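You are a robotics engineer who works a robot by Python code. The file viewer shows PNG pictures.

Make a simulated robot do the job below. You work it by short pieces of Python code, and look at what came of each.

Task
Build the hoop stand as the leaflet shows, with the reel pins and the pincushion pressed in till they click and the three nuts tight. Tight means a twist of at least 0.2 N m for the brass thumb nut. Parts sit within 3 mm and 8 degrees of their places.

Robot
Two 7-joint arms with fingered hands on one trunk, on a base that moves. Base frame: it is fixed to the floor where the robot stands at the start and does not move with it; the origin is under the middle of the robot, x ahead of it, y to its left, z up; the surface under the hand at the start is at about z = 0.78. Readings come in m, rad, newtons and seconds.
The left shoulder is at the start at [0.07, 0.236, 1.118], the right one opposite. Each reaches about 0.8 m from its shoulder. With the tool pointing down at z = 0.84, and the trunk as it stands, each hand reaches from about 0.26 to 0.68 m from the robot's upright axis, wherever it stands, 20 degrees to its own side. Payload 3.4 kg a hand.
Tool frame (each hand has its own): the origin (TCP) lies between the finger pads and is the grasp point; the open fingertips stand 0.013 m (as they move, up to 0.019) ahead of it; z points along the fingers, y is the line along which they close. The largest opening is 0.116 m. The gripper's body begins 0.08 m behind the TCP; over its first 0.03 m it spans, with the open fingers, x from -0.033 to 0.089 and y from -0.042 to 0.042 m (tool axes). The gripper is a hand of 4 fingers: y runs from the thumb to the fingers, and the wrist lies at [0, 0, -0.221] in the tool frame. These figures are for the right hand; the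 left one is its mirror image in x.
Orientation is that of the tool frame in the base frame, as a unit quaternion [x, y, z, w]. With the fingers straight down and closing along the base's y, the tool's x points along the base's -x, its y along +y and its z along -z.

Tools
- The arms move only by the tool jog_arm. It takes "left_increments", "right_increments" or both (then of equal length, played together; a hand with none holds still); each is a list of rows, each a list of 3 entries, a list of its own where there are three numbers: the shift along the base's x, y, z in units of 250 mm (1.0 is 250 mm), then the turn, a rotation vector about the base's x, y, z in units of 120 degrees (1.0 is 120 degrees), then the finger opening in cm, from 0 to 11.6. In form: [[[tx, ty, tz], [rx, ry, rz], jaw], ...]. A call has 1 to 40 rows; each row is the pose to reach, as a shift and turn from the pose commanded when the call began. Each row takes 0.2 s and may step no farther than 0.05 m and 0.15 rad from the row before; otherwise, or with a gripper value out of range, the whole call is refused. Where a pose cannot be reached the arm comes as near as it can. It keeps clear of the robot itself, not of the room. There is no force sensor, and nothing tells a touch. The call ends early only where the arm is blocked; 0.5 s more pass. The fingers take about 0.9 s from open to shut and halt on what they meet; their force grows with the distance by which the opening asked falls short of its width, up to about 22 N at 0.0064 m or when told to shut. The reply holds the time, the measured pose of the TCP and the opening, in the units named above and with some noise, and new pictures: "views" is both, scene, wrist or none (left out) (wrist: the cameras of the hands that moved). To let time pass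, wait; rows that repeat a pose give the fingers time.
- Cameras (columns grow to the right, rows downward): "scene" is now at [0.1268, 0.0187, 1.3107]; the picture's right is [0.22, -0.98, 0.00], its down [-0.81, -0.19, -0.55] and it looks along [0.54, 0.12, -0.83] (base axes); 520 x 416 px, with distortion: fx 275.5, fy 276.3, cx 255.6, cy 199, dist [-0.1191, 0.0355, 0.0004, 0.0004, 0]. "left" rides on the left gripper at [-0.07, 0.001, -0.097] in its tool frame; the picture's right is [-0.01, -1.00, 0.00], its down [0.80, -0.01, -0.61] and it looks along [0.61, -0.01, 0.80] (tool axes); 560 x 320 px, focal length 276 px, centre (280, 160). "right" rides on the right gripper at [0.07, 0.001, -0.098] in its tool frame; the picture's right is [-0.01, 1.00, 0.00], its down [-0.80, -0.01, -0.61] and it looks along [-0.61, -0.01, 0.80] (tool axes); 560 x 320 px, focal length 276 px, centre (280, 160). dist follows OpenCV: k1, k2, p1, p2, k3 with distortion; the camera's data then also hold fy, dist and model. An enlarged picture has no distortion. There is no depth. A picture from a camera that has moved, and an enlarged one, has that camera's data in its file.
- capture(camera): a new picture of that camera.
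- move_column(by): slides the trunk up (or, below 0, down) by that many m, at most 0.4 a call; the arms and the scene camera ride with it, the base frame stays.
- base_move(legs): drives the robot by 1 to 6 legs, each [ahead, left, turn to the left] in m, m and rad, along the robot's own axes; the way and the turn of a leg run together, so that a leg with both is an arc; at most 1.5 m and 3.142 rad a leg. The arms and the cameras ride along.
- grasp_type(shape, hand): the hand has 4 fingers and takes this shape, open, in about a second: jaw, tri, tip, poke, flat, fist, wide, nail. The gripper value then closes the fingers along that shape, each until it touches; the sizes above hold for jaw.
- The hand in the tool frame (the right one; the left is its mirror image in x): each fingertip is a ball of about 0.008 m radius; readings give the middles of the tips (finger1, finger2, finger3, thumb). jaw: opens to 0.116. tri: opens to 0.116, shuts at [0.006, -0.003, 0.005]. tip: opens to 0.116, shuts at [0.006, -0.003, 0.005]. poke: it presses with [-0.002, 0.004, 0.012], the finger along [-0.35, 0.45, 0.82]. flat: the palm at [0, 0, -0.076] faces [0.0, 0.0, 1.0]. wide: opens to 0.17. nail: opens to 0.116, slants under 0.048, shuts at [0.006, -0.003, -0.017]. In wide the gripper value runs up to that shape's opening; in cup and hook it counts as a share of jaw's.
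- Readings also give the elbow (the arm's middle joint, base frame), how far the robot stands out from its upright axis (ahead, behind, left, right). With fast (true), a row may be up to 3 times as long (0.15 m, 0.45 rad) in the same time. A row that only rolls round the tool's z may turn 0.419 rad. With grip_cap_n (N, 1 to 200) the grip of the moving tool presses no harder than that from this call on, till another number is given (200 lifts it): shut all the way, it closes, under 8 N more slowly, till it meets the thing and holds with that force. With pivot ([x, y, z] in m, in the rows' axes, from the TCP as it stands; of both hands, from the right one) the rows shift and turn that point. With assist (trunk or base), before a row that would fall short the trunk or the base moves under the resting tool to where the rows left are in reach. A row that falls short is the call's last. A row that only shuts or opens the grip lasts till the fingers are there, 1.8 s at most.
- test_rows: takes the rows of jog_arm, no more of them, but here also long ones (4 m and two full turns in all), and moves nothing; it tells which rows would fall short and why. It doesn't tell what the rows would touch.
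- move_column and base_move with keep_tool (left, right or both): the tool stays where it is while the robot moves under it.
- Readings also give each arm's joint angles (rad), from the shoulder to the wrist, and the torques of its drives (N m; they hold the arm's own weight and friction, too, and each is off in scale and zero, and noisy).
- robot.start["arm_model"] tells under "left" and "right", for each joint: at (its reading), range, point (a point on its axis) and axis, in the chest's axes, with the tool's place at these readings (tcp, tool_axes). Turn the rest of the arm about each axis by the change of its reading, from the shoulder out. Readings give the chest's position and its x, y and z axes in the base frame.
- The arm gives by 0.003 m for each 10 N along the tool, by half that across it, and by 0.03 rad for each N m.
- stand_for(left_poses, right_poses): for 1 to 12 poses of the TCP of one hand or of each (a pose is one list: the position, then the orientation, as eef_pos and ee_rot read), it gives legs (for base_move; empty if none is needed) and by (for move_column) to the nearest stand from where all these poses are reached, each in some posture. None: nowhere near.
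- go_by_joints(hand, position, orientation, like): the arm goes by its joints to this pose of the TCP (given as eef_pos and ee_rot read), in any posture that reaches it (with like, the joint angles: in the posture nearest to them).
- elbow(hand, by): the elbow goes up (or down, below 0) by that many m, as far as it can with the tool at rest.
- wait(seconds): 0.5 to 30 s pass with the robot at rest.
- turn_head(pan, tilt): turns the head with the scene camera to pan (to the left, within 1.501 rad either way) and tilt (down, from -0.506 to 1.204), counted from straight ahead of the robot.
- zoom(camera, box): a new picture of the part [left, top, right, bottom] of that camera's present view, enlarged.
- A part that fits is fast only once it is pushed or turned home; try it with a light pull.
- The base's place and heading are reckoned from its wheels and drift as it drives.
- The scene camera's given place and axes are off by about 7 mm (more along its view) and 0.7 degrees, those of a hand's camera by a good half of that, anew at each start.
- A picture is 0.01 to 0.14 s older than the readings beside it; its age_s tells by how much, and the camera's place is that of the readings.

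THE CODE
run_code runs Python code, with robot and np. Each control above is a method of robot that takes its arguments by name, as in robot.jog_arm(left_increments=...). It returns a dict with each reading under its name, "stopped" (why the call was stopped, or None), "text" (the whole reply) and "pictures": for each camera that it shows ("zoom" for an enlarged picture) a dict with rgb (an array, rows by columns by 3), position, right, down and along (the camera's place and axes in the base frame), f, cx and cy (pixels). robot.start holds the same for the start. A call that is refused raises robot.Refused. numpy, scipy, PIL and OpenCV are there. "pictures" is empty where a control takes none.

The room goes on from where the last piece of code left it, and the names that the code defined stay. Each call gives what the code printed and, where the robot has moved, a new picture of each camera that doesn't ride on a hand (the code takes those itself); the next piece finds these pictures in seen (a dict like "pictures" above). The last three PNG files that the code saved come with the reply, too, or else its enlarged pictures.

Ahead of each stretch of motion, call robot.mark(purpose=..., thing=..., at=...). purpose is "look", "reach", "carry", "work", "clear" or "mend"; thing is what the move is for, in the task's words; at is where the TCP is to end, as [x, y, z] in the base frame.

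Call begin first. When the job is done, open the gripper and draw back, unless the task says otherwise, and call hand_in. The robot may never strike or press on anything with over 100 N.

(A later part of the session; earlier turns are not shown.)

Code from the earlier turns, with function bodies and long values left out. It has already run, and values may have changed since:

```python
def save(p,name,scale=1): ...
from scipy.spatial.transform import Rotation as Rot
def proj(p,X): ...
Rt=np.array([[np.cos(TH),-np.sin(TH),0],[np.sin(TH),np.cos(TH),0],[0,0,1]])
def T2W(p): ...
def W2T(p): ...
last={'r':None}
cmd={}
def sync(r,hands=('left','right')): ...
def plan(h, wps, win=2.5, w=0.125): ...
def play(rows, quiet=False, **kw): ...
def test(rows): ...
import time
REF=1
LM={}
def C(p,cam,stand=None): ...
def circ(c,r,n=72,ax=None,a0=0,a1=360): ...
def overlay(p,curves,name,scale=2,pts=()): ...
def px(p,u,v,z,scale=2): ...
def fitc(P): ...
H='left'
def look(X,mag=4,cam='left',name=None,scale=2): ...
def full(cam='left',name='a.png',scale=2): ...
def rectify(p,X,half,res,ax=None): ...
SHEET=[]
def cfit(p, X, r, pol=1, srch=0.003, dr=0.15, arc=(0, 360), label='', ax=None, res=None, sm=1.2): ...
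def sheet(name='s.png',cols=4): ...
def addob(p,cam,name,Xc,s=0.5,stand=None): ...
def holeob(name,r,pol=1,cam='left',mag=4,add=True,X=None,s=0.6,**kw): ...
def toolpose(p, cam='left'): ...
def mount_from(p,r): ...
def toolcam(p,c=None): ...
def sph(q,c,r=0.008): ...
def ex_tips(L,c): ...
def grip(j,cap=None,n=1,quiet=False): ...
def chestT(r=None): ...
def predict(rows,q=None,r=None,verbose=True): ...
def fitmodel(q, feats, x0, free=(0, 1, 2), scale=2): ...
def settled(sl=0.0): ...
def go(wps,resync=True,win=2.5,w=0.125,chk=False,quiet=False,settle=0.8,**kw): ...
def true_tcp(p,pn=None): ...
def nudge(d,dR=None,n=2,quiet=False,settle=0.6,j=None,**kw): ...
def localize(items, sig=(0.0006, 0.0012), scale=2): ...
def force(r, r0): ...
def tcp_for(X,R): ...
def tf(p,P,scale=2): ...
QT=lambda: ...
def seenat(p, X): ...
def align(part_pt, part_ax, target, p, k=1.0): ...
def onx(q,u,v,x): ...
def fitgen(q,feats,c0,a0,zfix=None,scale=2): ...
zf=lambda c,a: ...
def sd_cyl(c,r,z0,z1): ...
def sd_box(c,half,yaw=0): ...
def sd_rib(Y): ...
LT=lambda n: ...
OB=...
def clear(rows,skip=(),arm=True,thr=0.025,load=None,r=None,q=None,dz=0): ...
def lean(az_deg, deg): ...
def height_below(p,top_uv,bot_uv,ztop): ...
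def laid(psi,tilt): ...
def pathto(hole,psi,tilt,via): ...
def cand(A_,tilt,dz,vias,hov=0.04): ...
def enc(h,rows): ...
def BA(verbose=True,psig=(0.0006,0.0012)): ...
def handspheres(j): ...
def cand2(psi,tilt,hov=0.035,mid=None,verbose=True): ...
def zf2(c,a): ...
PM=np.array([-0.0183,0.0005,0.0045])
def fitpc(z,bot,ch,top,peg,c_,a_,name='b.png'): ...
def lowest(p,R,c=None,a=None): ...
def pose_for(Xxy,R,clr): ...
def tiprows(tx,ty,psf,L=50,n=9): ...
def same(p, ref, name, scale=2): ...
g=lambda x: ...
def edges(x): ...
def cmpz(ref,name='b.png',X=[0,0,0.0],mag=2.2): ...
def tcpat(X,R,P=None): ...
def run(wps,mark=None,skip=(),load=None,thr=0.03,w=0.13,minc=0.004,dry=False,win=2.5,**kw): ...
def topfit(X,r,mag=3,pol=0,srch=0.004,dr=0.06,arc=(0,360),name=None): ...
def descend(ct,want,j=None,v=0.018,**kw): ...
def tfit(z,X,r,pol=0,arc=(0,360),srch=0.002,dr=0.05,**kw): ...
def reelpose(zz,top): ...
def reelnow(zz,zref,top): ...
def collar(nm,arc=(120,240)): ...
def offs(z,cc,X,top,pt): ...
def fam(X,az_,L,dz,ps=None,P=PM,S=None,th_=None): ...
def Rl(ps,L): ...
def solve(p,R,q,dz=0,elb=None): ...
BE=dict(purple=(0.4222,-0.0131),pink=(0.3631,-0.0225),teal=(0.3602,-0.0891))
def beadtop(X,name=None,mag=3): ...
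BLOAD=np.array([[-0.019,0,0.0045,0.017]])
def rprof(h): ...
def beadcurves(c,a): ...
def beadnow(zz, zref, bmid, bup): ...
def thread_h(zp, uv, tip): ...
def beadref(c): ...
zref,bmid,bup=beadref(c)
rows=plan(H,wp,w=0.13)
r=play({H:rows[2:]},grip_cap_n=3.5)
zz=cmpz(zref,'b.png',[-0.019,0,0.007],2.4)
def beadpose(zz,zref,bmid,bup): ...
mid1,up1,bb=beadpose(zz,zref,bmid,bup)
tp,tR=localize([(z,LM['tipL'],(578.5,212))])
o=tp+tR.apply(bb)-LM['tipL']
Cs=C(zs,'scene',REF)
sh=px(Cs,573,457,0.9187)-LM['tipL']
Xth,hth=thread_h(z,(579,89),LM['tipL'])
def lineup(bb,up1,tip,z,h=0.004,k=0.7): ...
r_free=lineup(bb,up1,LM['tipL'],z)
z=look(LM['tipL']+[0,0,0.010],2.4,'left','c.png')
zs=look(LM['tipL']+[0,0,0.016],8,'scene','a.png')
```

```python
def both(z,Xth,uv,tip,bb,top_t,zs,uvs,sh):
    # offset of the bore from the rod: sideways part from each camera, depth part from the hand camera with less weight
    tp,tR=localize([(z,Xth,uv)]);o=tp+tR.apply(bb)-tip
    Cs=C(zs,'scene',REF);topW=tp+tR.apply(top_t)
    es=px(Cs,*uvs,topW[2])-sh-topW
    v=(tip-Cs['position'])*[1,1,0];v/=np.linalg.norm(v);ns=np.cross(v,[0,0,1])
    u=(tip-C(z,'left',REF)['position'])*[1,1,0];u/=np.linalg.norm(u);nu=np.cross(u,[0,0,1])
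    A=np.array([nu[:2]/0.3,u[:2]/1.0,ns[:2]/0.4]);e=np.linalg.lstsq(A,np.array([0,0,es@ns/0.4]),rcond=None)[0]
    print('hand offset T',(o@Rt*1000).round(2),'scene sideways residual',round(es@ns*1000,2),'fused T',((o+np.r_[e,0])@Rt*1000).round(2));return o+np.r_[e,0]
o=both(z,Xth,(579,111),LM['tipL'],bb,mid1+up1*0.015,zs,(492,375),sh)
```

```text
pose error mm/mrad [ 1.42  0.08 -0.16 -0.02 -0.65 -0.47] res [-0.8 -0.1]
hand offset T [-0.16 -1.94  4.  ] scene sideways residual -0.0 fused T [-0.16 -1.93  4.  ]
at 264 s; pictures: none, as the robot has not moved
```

```python
p0,R0=cmd[H];dl=np.r_[-o[:2]*0.9,0]
r=play({H:[(p0+dl+[0,0,-h],R0,0) for h in (0.001,0.005,0.010,0.016)]});time.sleep(0.5);print(force(r,r_free))
zz2=cmpz(zz,'b.png',[-0.019,0,0.007],2.4);save(zz2,'a.png',2)
```

```text
t=265.5 stop=None left p=[0.501  0.5856 0.9319] err_mm=[0.7165 0.2554 1.3653] rot_err_deg=[-0.3  -0.14  0.41] w=0.0147
   q=[0.681, 1.559, -1.735, 1.374, 1.262, -0.639, 0.515] tq=[2.48, 9.74, 2.59, -1.83, -0.22, -0.09, 0.02] elbowT=[0.4721 0.3252 1.3939] chest=[0.2065, -0.046, 1.4217]
[ 0.3698 -0.3653  0.1058]
at 266 s; pictures: scene, b.png, a.png
```

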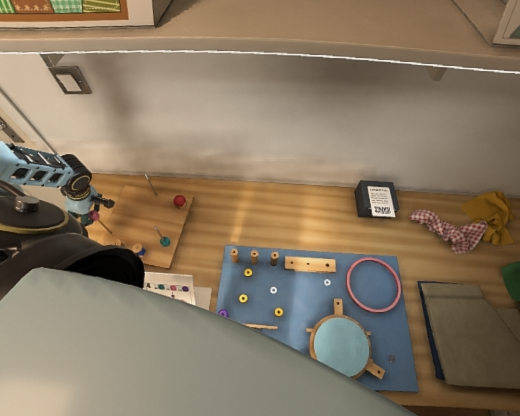

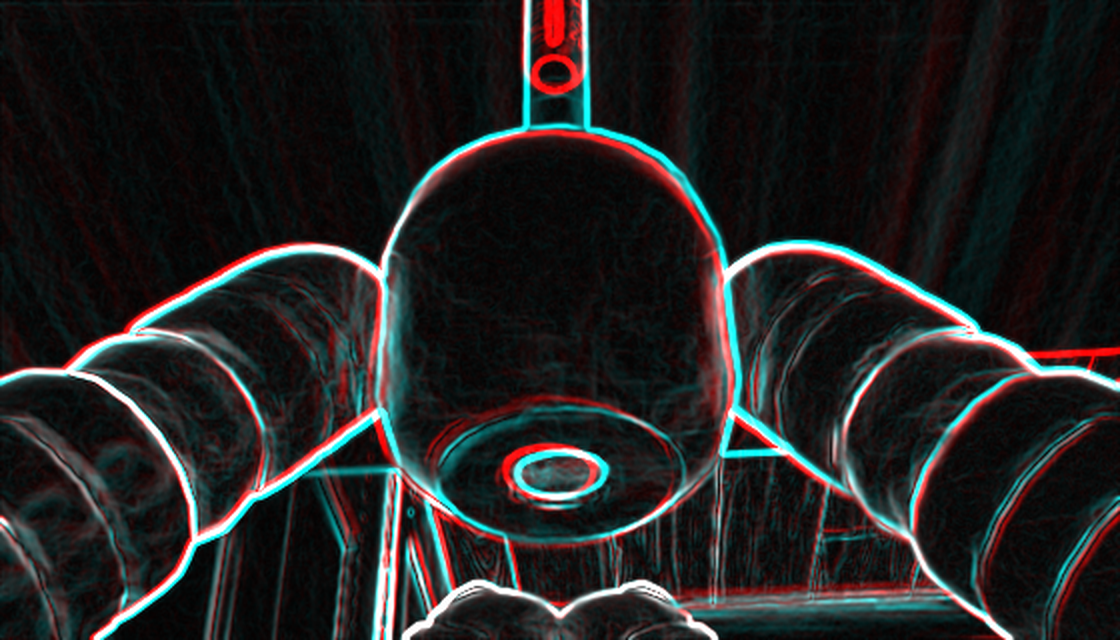

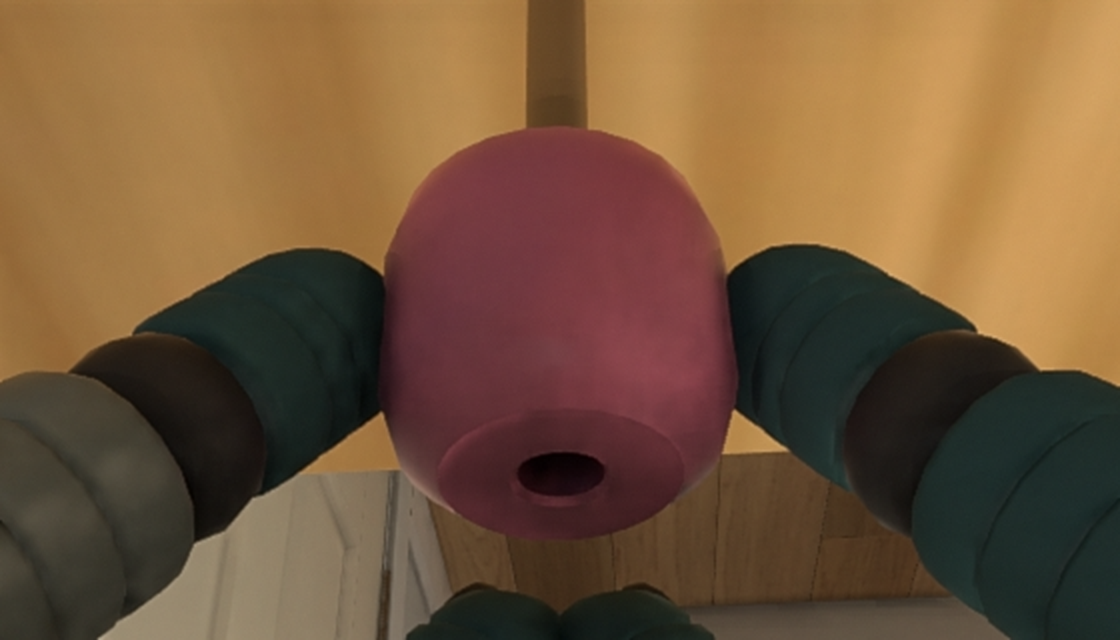

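```python
p0,R0=cmd[H];dl=T2W([0,-0.0008,0])
r=play({H:[(p0+dl+[0,0,-h],R0,0) for h in (0.007,0.019,0.035,0.052,0.067,0.078)]});time.sleep(0.3);print(force(r,r_free),r['left_fingertips'])
pf=full('left','b.png')
robot.mark(purpose='clear',thing='pink bead',at=[float(x) for x in cmd[H][0]+[0,0,0.1]])
r=grip(4.0);time.sleep(0.6)
pf=full('left','a.png')
zs=look(LM['footL']+[0,0,0.02],6,'scene','c.png')
```

```text
t=267.3 stop=None left p=[0.5011 0.5836 0.855 ] err_mm=[ 0.5853 -0.9788  2.4653] rot_err_deg=[-0.23 -0.05  0.43] w=0.0166
   q=[0.557, 1.274, -1.763, 1.026, 1.393, -0.499, 0.459] tq=[4.43, 10.53, 1.75, -1.78, -0.18, 0.01, 0.02] elbowT=[0.4962 0.2908 1.3303] chest=[0.2065, -0.0461, 1.4217]
[ 0.454   1.9579 -6.1723] [[-0.019, 0.0214, 0.0039], [0.019, 0.0049, 0.0051], [0.0193, -0.0074, 0.0052], [-0.0192, -0.0209, 0.0037]]
t=268.4 stop=None left p=[0.5012 0.5833 0.8545] err_mm=[ 0.6853 -1.2788  1.9653] rot_err_deg=[-0.21 -0.21  0.4 ] w=0.0407
   q=[0.557, 1.272, -1.763, 1.025, 1.391, -0.497, 0.463] tq=[3.69, 10.61, 1.76, -1.99, -0.13, -0.11, -0.01] elbowT=[0.4975 0.2882 1.3297] chest=[0.2066, -0.0462, 1.4217]
   tips [[-0.0187, 0.0289, 0.0054], [0.0187, 0.0265, 0.0045], [0.0193, -0.0277, 0.0044], [-0.0193, -0.029, 0.0049]]
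at 268 s; pictures: scene, b.png, a.png, c.png
```

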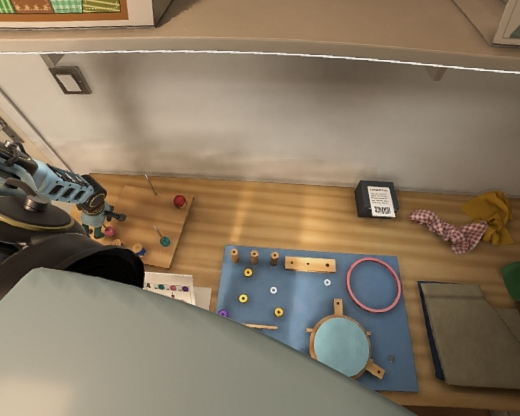

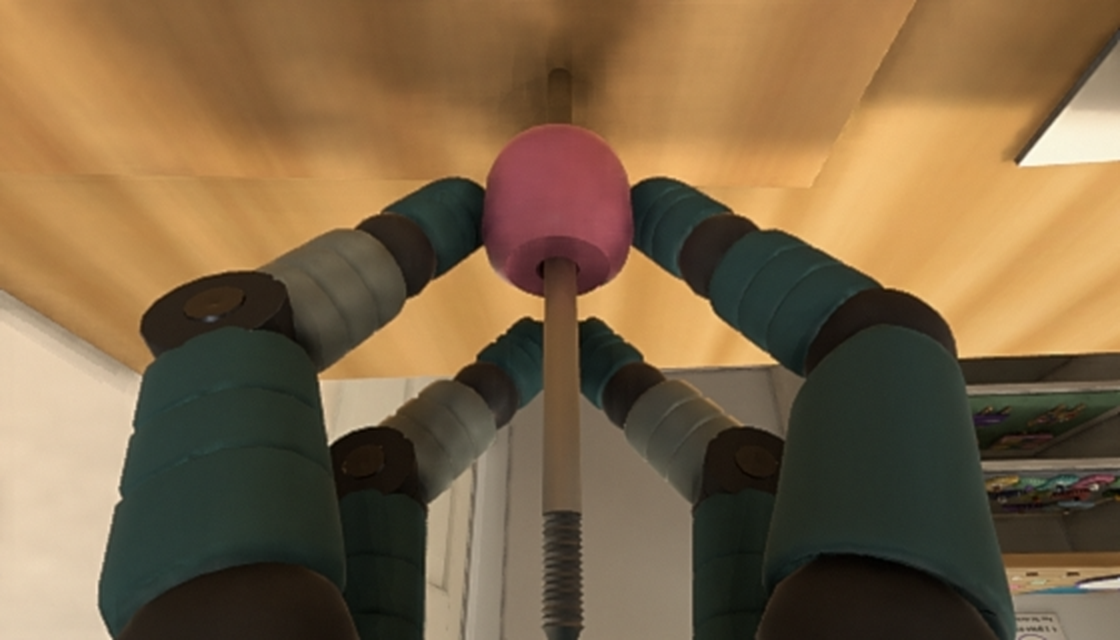

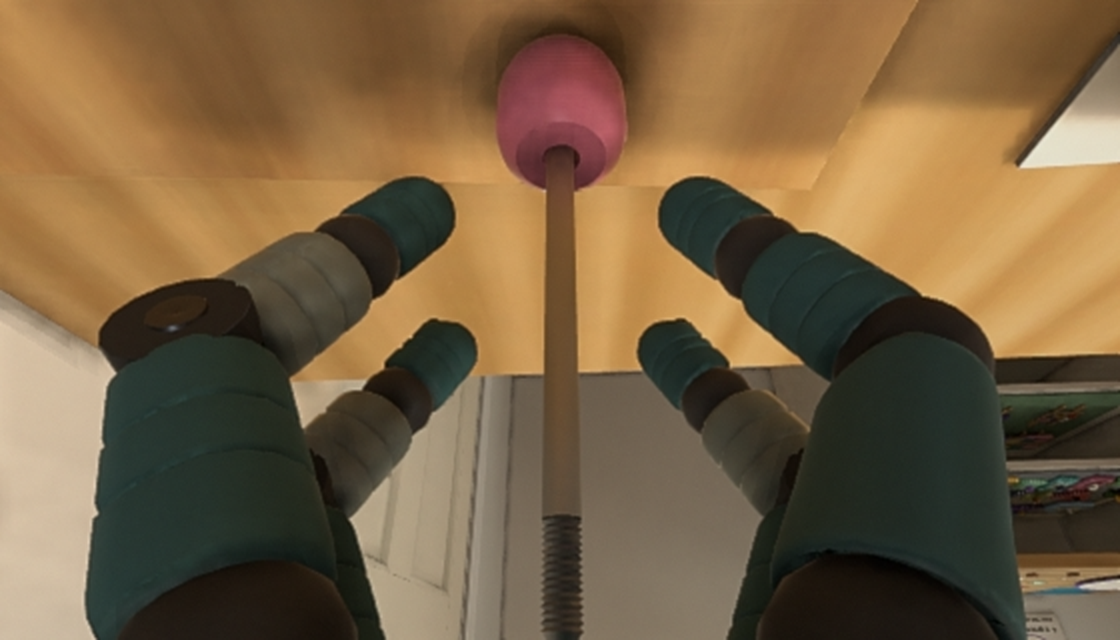

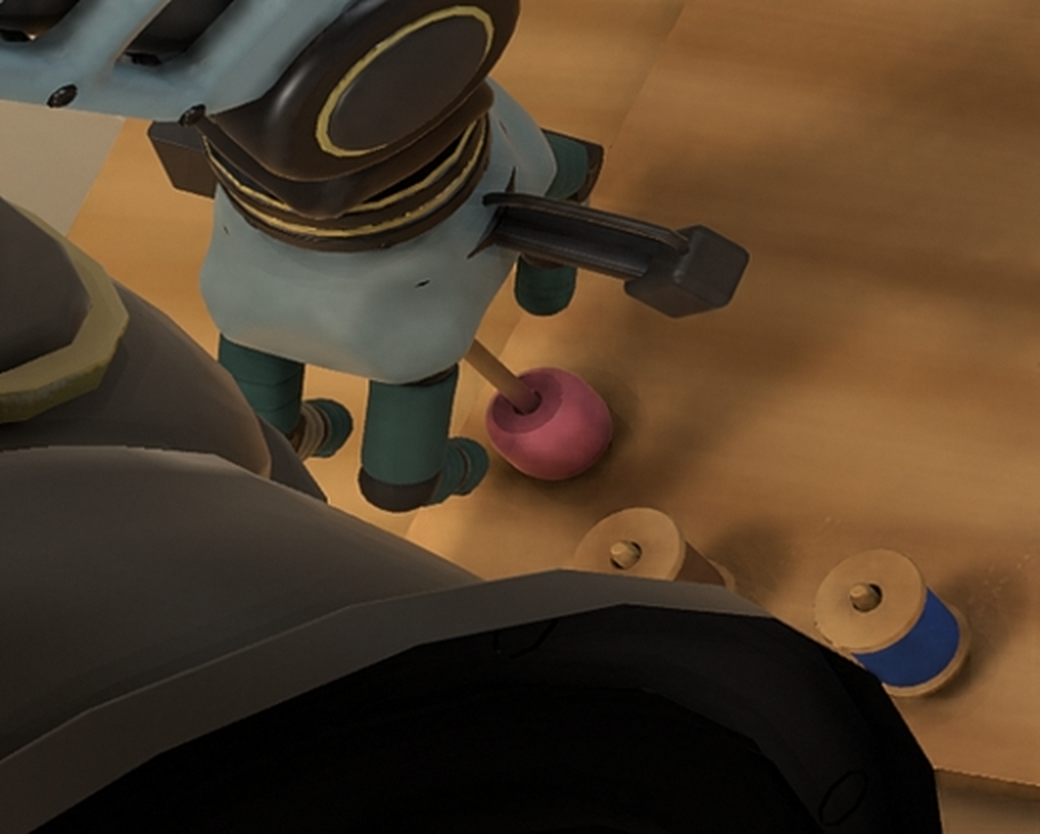

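```python
fL=LT('footL');OB['beadL']=sd_cyl(fL[:2],0.015,0.7987,0.8287)
BE['purple']=(0.4225,-0.012);OB['purple']=sd_cyl(BE['purple'],0.015,0.7865,0.8165)
p0,R0=cmd[H]
for ps,L in ((75,22),(80,25)):
    Rg=Rl(ps,L);gp=tcpat(T2W([*BE['purple'],0.8028]),Rg)
    wp=[dict(p=p0+T2W([-0.003,-0.04,0.06]),v=0.03),dict(p=T2W([0.64,0.27,0.96]),v=0.04),dict(p=T2W([0.61,0.10,0.96]),v=0.045),dict(p=T2W([0.53,-0.065,0.925]),R=Rg,v=0.045),dict(p=gp-Rg.apply([0,0,0.085])+T2W([0.015,-0.02,0]),v=0.04,j=4.2),dict(p=gp-Rg.apply([0,0,0.05]),v=0.02)]
    rows=plan(H,wp,w=0.13);qe=clear(rows,thr=0.04);clear([(gp-Rg.apply([0,0,0.02]),Rg,3.7),(gp,Rg,3.7)],q=qe,skip=('purple','table'),thr=0.04)
```

```text
21 rows; beadL 13mm(f-11,0), rodL 16mm(f-11,0), leaf 18mm(f1-1,20), purple 29mm(f-11,20), rodR 30mm(f-1-1,7), reelL 33mm(f-1-1,1), pinL 39mm(f-1-1,2)
   ik err 0.0 joint margin 0.39 end q [ 0.58  0.59 -1.85  1.81  0.54 -1.52  1.78] elbow [0.5127 0.1452 1.2149]
2 rows; stick 1mm(f-1-1,1), mat 8mm(f-1-1,1), leaf 9mm(f1-1,0), nut2 25mm(f-11,1), foot 26mm(f1-1,1)
   ik err 0.0 joint margin 0.57 end q [ 0.53  0.56 -1.87  1.64  0.5  -1.37  1.74] elbow [0.5018 0.1432 1.2059]
21 rows; beadL 13mm(f-11,0), rodL 16mm(f-11,0), leaf 26mm(f1-1,20), purple 29mm(f-11,20), rodR 30mm(f-1-1,7), reelL 33mm(f-1-1,1), pinL 39mm(f-1-1,2)
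   ik err 0.0 joint margin 0.34 end q [ 0.58  0.54 -1.83  1.76  0.6  -1.56  1.83] elbow [0.5113 0.1328 1.2103]
2 rows; stick 1mm(f-1-1,1), mat 8mm(f-1-1,1), leaf 12mm(f1-1,1), nut2 25mm(f-11,1), foot 28mm(f1-1,1)
   ik err 0.0 joint margin 0.53 end q [ 0.53  0.53 -1.86  1.59  0.56 -1.42  1.8 ] elbow [0.5002 0.1331 1.2021]
at 268 s; pictures: none, as the robot has not moved
```

```python
rows,qe=run(wp,thr=0.03,mark=('reach','purple bead',gp))
c,ct,z=beadtop(T2W([*BE['purple'],0.8165]),'c.png');sheet('s.png');pf=full('left','a.png')
print(settled()[0]-cmd[H][0])
```

```text
21 rows; beadL 13mm(f-11,0), rodL 16mm(f-11,0), leaf 26mm(f1-1,20), purple 29mm(f-11,20)
   ik err 0.0 joint margin 0.34 end q [ 0.58  0.54 -1.83  1.76  0.6  -1.56  1.83] elbow [0.5113 0.1328 1.2103]
t=273.6 stop=None left p=[0.4087 0.104  0.864 ] err_mm=[ 0.4972 -0.167   4.0723] rot_err_deg=[-0.02 -0.29  0.11] w=0.0411
   q=[0.593, 0.546, -1.84, 1.775, 0.606, -1.567, 1.85] tq=[5.0, 0.88, 2.41, 3.96, 0.04, -0.22, -0.05] elbowT=[0.5144 0.1327 1.2123] chest=[0.2054, -0.0472, 1.421]
top [ 0.423  -0.0117  0.8165] 9.9 bore [ 0.423  -0.0118  0.816 ] 3.45 middle in tool [-19.19   0.5   59.69]
[ 0.0003 -0.0011  0.0038]
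at 274 s; pictures: scene, c.png, s.png, a.png
```

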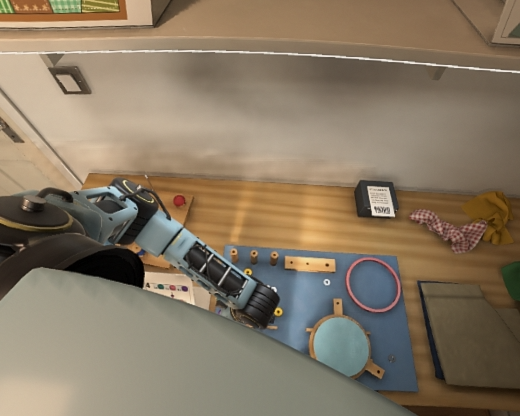

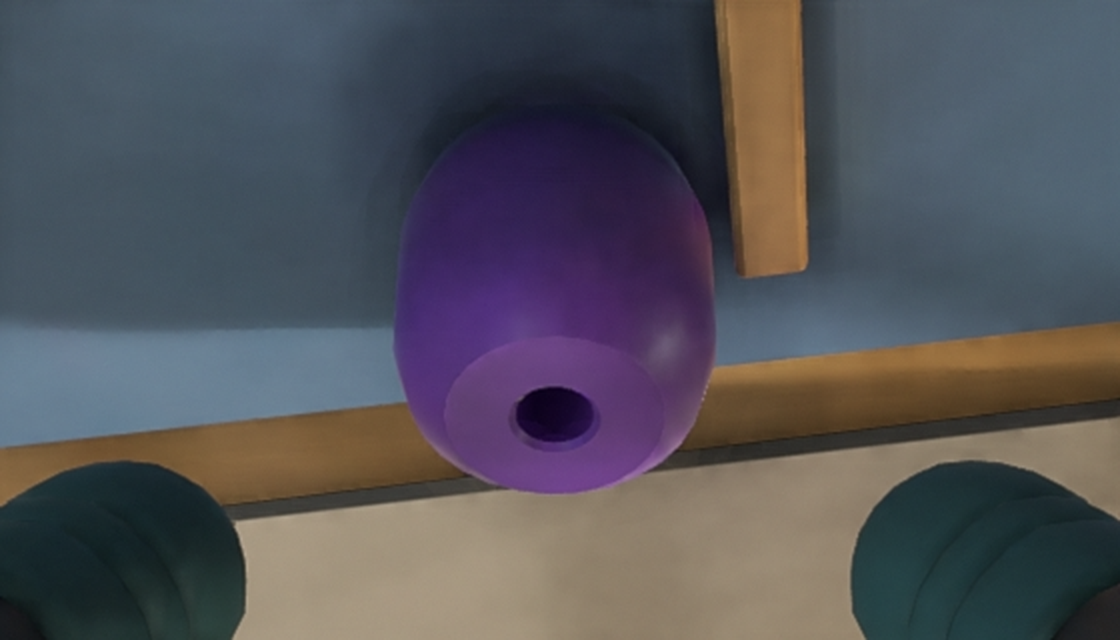

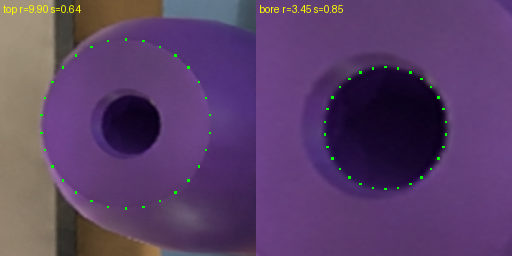

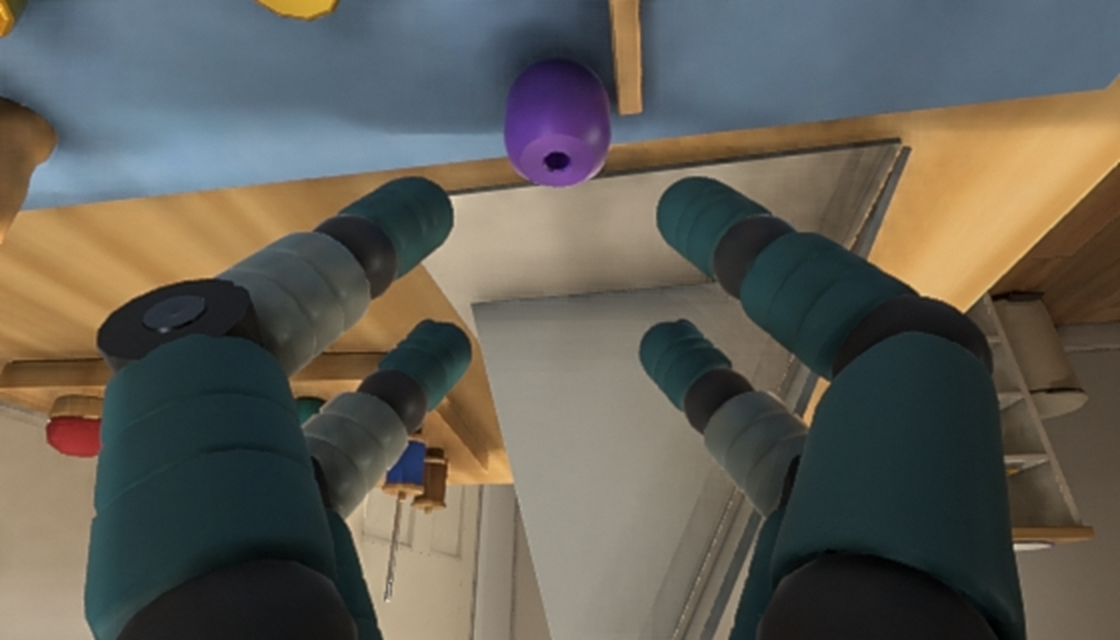

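```python
r=descend(ct,[-0.0188,0.0005,0.0065],j=3.7)
c,ct,z=beadtop(c,'c.png',2.4);sheet('s.png')
tp,tR=true_tcp(z);print('pinch height',(tp+tR.apply(PM))[2],'horizontal offset',(tR.apply(ct-PM)@Rt*1000).round(2))
if np.abs((tR.apply(ct-PM))[:2]).max()<0.0016:
    r=grip(0,cap=3.5,n=2);zref,bmid,bup=beadref(c);overlay(toolcam(zref),beadcurves(bmid,bup),'b.png')
```

```text
t=275.1 stop=None left p=[0.4057 0.1252 0.8141] err_mm=[ 0.1197 -0.9337  2.5489] rot_err_deg=[-0.05 -0.11  0.07] w=0.0355
   q=[0.546, 0.52, -1.878, 1.588, 0.571, -1.41, 1.815] tq=[4.59, 1.69, 1.88, 2.59, -0.13, -0.19, -0.03] elbowT=[0.5046 0.1358 1.2044] chest=[0.2051, -0.0473, 1.4213]
top [ 0.4219 -0.0108  0.8165] 9.89 bore [ 0.4218 -0.0108  0.816 ] 3.41 middle in tool [-18.05   0.93   6.29]
pinch height 0.803013678932804 horizontal offset [ 0.6   0.9  -1.51]
t=276.5 stop=None left p=[0.4052 0.1255 0.8145] err_mm=[-0.3803 -0.6337  2.9489] rot_err_deg=[-0.13 -0.04  0.08] w=0.0198
   q=[0.546, 0.525, -1.878, 1.593, 0.574, -1.408, 1.812] tq=[5.28, 0.97, 2.16, 2.12, -0.36, 0.12, 0.05] elbowT=[0.5048 0.134  1.2048] chest=[0.2057, -0.0481, 1.4216]
   tips [[-0.0191, 0.0206, 0.0033], [0.0192, 0.0087, 0.0047], [0.0194, -0.0081, 0.0052], [-0.0179, -0.0232, 0.0056]]
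r 0.009517446669352225 middle [-18.0151   0.0285   6.8017]
at 277 s; pictures: scene, c.png, s.png, b.png
```

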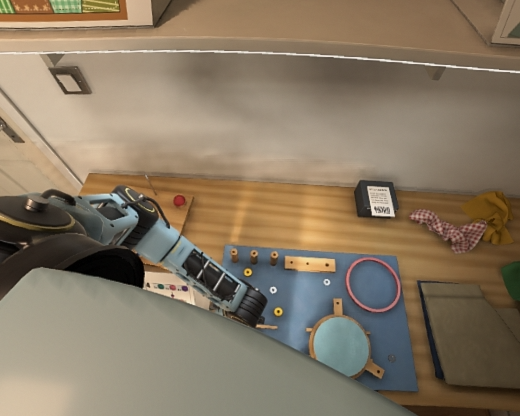

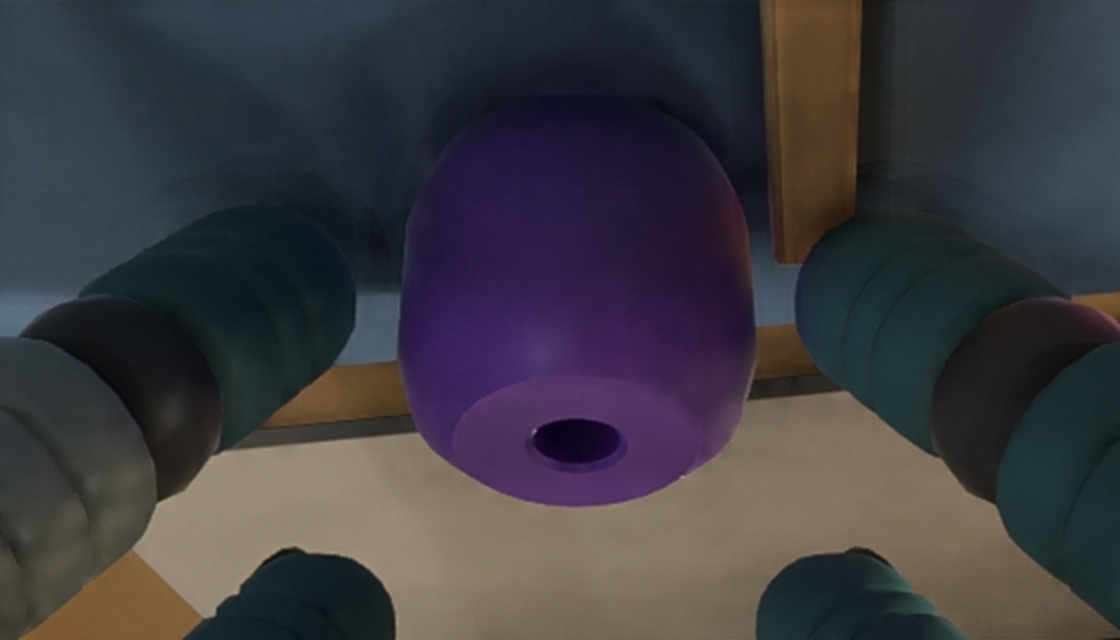

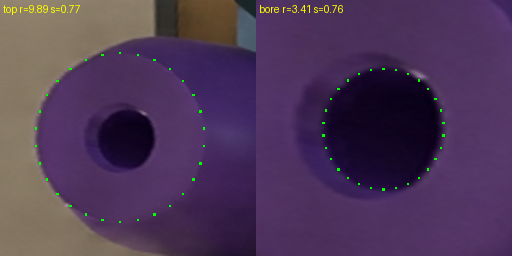

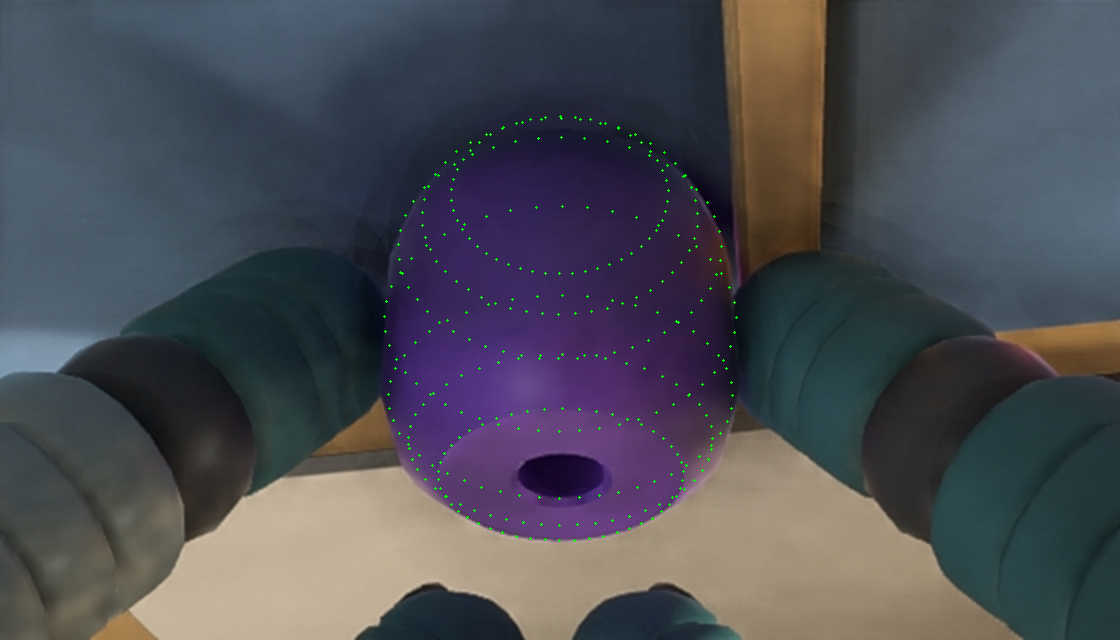

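```python
del OB['purple']
p0,R0=cmd[H]
for ps in (80,65):
    Rh=Rl(ps,25)
    hov=tcpat(LM['tipF']+[0,0,0.015+0.016],Rh,bmid);low=tcpat(LM['tipF']+[0,0,-0.079],Rh,bmid)
    wp=[dict(p=p0+T2W([0.004,-0.008,0.018])-R0.apply([0,0,0.04]),v=0.018),dict(p=T2W([0.50,-0.075,0.91]),v=0.04),dict(p=T2W([0.62,0.0,0.96]),v=0.04),dict(p=T2W([0.75,0.19,0.985]),v=0.04),dict(p=hov+[0,0,0.022],R=Rh,v=0.04),dict(p=hov,v=0.012)]
    rows=plan(H,wp,w=0.13);qe=clear(rows,load=BLOAD,thr=0.04,skip=('table','mat'))
    clear([(low,Rh,3.8)],q=qe,thr=0.04)
    print(test({H:plan(H,wp+[dict(p=low)],w=0.13)}).split('\n')[0])
```

```text
23 rows; stick 2mm(load,0), leaf 15mm(fore,0), rodF 15mm(load,22), shelf 26mm(elbow,13), nut2 29mm(f-11,0), foot 30mm(f1-1,0), wall 30mm(f11,21)
   ik err 0.0 joint margin 0.37 end q [ 0.95  1.12 -1.59  0.99  1.17 -1.05  0.38] elbow [0.5476 0.2422 1.3395]
1 rows; rodF 13mm(body,0), wall 19mm(f11,0), plate 35mm(f-1-1,0)
   ik err 0.0272 joint margin 0.0 end q [ 0.74  0.55 -1.55  0.03  1.46 -0.78 -0.03] elbow [0.5456 0.1159 1.2407]
left hand would fall short: row 25, 26 (row 25: the arm is stretched; short by 0.007 m and 0.0 rad; the last pose is in reach with the trunk moved by -0.1 m; with assist the robot looks for a place from which the rows are in reach)
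23 rows; stick 2mm(load,0), leaf 15mm(fore,0), rodF 15mm(load,22), shelf 26mm(elbow,13), nut2 29mm(f-11,0), wall 29mm(f11,21), foot 30mm(f1-1,0)
   ik err 0.0 joint margin 0.38 end q [ 0.95  1.2  -1.62  1.12  1.11 -0.93  0.23] elbow [0.537  0.2591 1.3494]
1 rows; rodF 13mm(body,0), wall 19mm(f11,0), plate 35mm(f-1-1,0)
   ik err 0.0026 joint margin 0.16 end q [ 0.74  0.64 -1.56  0.2   1.41 -0.66 -0.18] elbow [0.5462 0.1406 1.2483]
every row is in reach
at 277 s; pictures: scene
```

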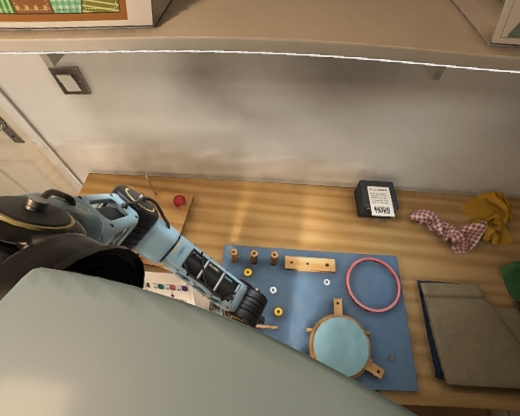

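```python
Rh=Rl(80,25)
hov=tcpat(LM['tipF']+[0,0,0.015+0.016],Rh,bmid);low=tcpat(LM['tipF']+[0,0,-0.079],Rh,bmid)
wp=[dict(p=p0+T2W([0.004,-0.008,0.018])-R0.apply([0,0,0.04]),v=0.018),dict(p=T2W([0.50,-0.08,0.91]),v=0.04),dict(p=T2W([0.62,-0.03,0.97]),v=0.04),dict(p=T2W([0.68,0.03,1.02]),v=0.04)]
rows,qe=run(wp,load=BLOAD,thr=0.05,skip=('table','mat'),mark=('carry','purple bead',low))
zz=cmpz(zref,'b.png',[-0.019,0,0.007],2.4)
r=robot.move_column(by=-0.08);sync(r);print(r['stopped'],r['chest position'],W2T(r['left_eef_pos']))
wp=[dict(p=T2W([0.76,0.19,0.985]),v=0.04),dict(p=hov+[0,0,0.022],R=Rh,v=0.04),dict(p=hov,v=0.012)]
rows,qe=run(wp,load=BLOAD,thr=0.05,dry=True);clear([(low,Rh,3.8)],q=qe,thr=0.04)
zs=look(T2W([0.42,-0.07,0.79]),4,'scene','a.png')
```

```text
15 rows; stick 2mm(load,0), shelf 13mm(elbow,14), leaf 14mm(fore,0), nut2 29mm(f-11,0), foot 29mm(f1-1,0)
   ik err 0.0 joint margin 0.36 end q [ 1.04  0.97 -1.57  1.8   1.   -1.63  1.18] elbow [0.5703 0.205  1.334 ]
t=280.0 stop=None left p=[0.6435 0.2265 1.0197] err_mm=[ 1.1937  1.2388 -0.3   ] rot_err_deg=[-0.12 -0.23  0.21] w=0.0183
   q=[1.021, 0.979, -1.534, 1.806, 0.984, -1.639, 1.18] tq=[9.35, 3.27, 4.98, 1.78, -0.18, -0.34, 0.0] elbowT=[0.5703 0.2079 1.3304] chest=[0.2064, -0.0482, 1.4233]
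None [0.2054, -0.0464, 1.3421] [0.6816 0.0324 0.9406]
12 rows; rodF 15mm(load,11), wall 30mm(f11,10)
   ik err 0.0 joint margin 0.39 end q [ 1.08  1.31 -1.54  1.26  1.14 -1.24  0.38] elbow [0.53   0.2769 1.2979]
every row is in reach
1 rows; rodF 13mm(body,0), wall 19mm(f11,0), plate 35mm(f-1-1,0)
   ik err 0.0 joint margin 0.82 end q [ 0.91  1.03 -1.61  0.85  1.2  -0.98  0.35] elbow [0.5535 0.2246 1.2404]
at 282 s; pictures: scene, b.png, a.png
```

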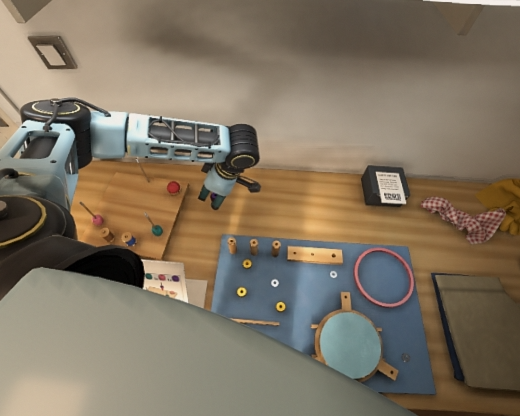

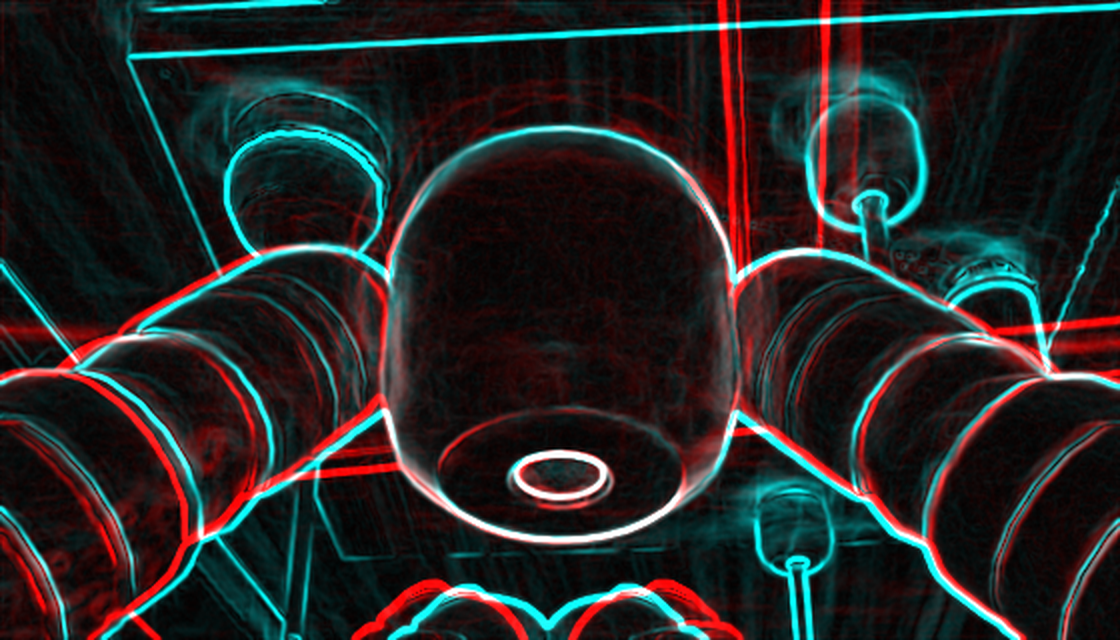

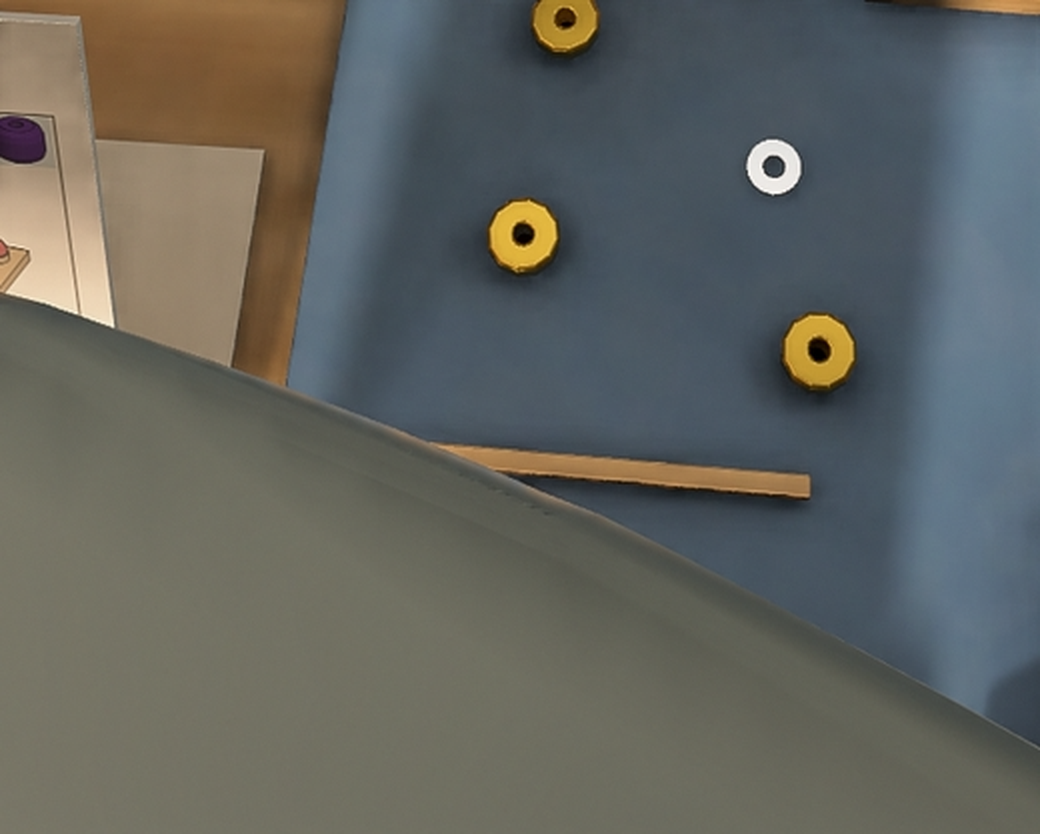

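```python
rows,qe=run(wp,load=BLOAD,thr=0.05);print(last['r']['left_fingertips'])
zz=cmpz(zref,'b.png',[-0.019,0,0.007],2.4)
z=look(LM['tipF']+[0,0,0.016],2.4,'left','c.png');print(seenat(z,LM['tipF']))
zs=look(LM['tipF']+[0,0,0.016],8,'scene','a.png');print((proj(C(zs,'scene',REF),LM['tipF'])+.5)*2-.5)
```

```text
12 rows; rodF 15mm(load,11), wall 30mm(f11,10)
   ik err 0.0 joint margin 0.39 end q [ 1.08  1.31 -1.54  1.26  1.14 -1.24  0.38] elbow [0.53   0.2769 1.2979]
t=285.1 stop=None left p=[0.6906 0.514  0.9638] err_mm=[ 0.2945 -2.8665  0.322 ] rot_err_deg=[ 0.31 -0.18 -0.28] w=0.0165
   q=[1.082, 1.326, -1.536, 1.297, 1.122, -1.248, 0.398] tq=[7.43, 5.92, 4.97, -0.14, -0.33, -0.15, 0.01] elbowT=[0.5269 0.2831 1.2978] chest=[0.2065, -0.0456, 1.3416]
[[-0.0194, 0.0191, 0.0052], [0.019, 0.0072, 0.0038], [0.0194, -0.0054, 0.0051], [-0.0174, -0.0216, 0.0053]]
[561.5915 196.8105]
[563.0747 477.2431]
at 285 s; pictures: scene, b.png, c.png, a.png
```

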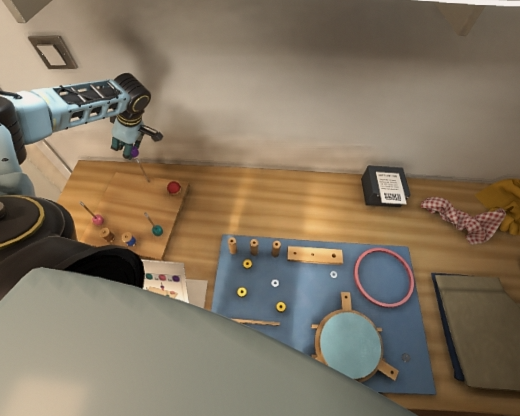

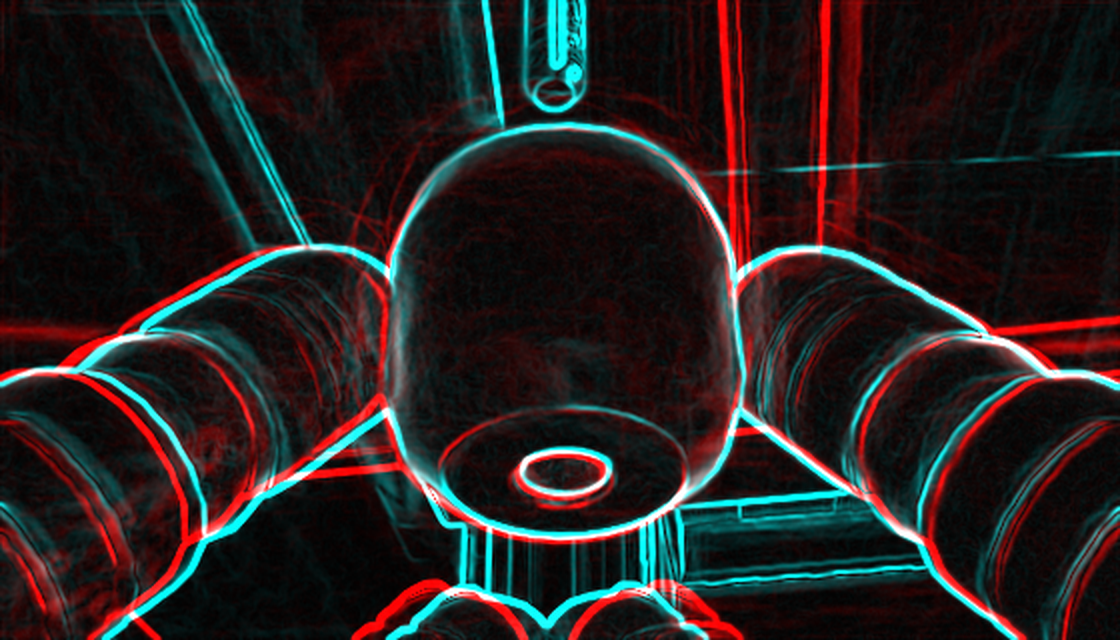

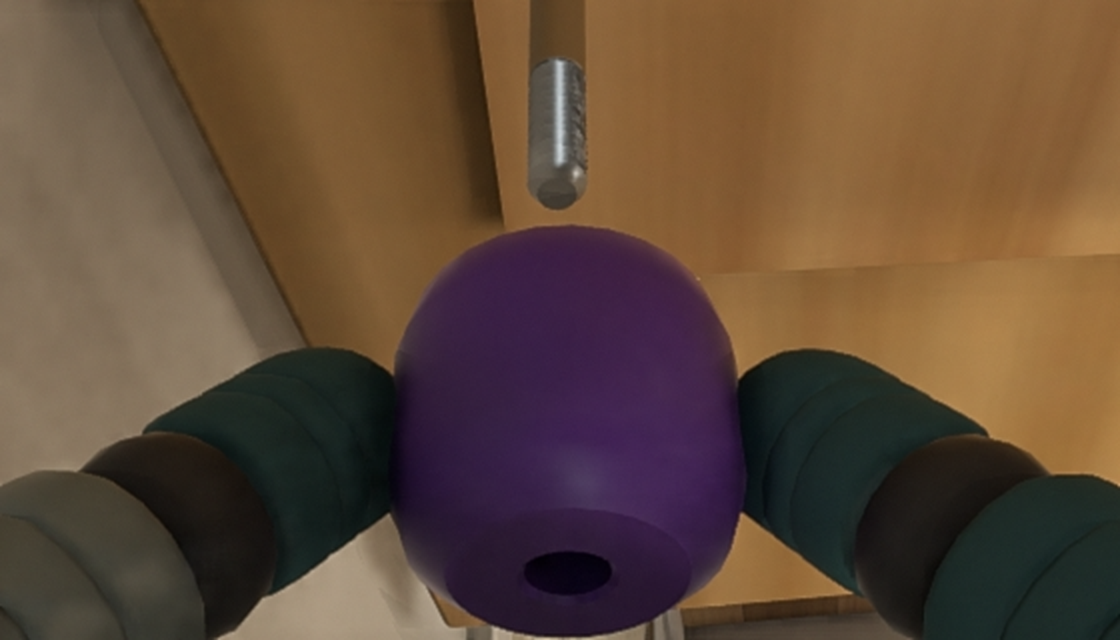

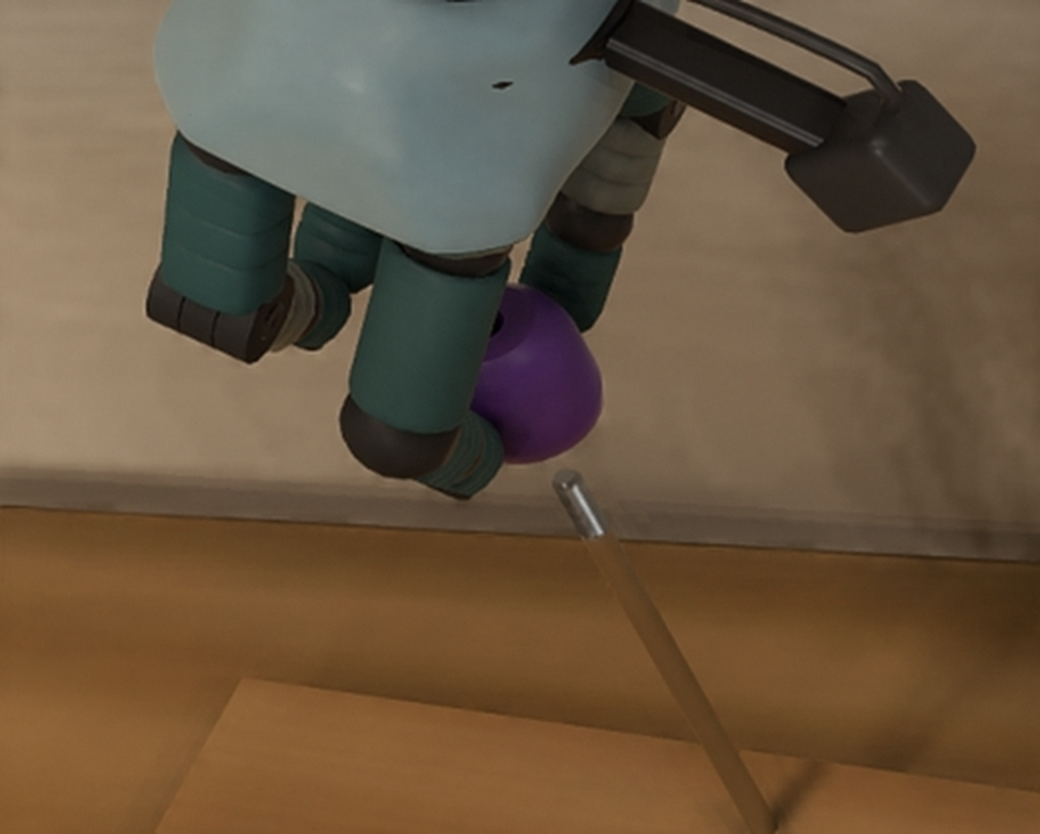

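```python
t0,t1=beadnow(zz,zref,bmid,bup);SHEET.clear();dt=t1-t0;print(dt*1000)
mid1=bmid+dt*0.9;up1=bup;bb=mid1-up1*0.0147
Cs=C(zs,'scene',REF);sh=px(Cs,565,477,0.9187)-LM['tipF']
o=both(z,LM['tipF'],(556,193),LM['tipF'],bb,mid1+up1*0.015,zs,(486,325),sh)
tp,tR=true_tcp(z);overlay(Cs,beadcurves(tp+tR.apply(mid1)+sh,tR.apply(up1)),'b.png')
Xth,hth=thread_h(z,(557,58),LM['tipF']);print(hth)
```

```text
[-0.5472 -0.343  -0.2521]
pose error mm/mrad [-0.49  0.16  0.2   0.14  0.21  0.17] res [0.3 0.2]
hand offset T [-1.38 -2.67 16.45] scene sideways residual -0.15 fused T [-1.37 -2.51 16.45]
0.01573279506890911
at 285 s; pictures: b.png
```

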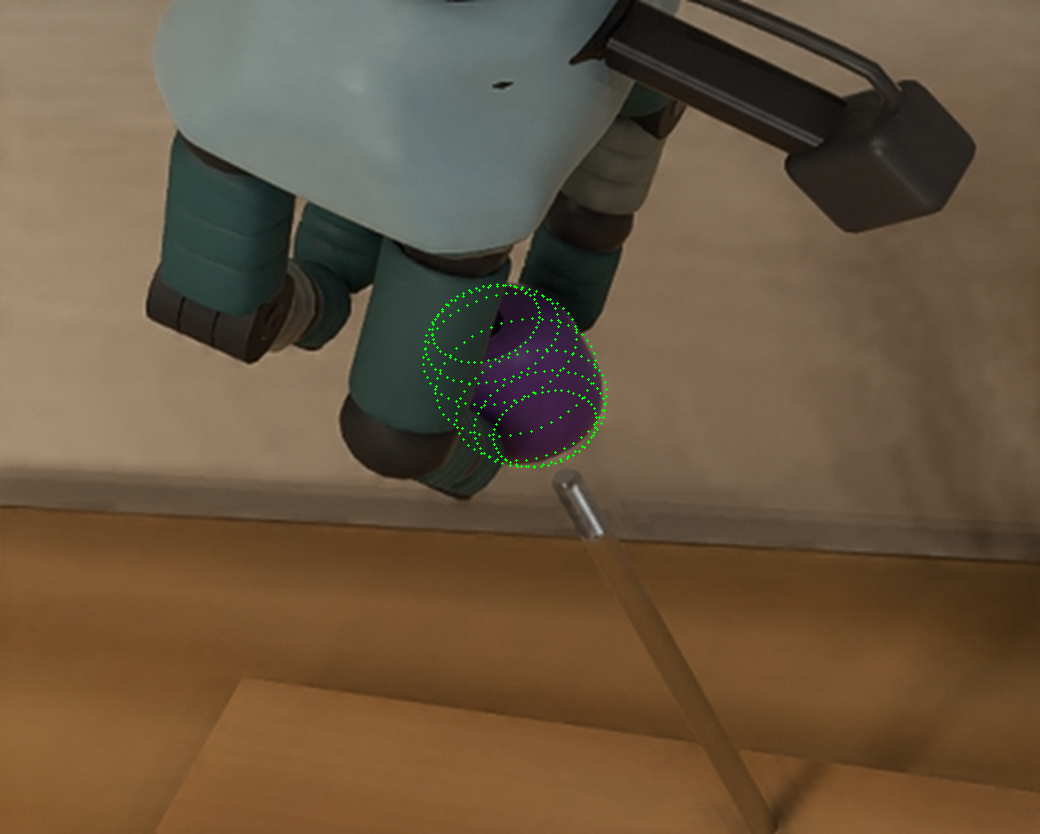

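```python
r_free=lineup(bb,up1,LM['tipF'],z,k=0)
z=look(LM['tipF']+[0,0,0.010],2.4,'left','c.png');print(seenat(z,Xth),seenat(z,LM['tipF']))
zs=look(LM['tipF']+[0,0,0.016],8,'scene','a.png')
```

```text
t=286.0 stop=None left p=[0.6914 0.519  0.9524] err_mm=[ 0.5463 -0.8173  1.3716] rot_err_deg=[ 0.31 -0.18 -0.28] w=0.0165
   q=[1.061, 1.306, -1.541, 1.257, 1.126, -1.218, 0.393] tq=[7.45, 5.4, 4.83, -0.6, -0.33, -0.03, 0.01] elbowT=[0.5328 0.281  1.2929] chest=[0.2066, -0.0456, 1.3416]
[560.667   89.0313] [560.6857 235.3859]
at 286 s; pictures: scene, c.png, a.png
```

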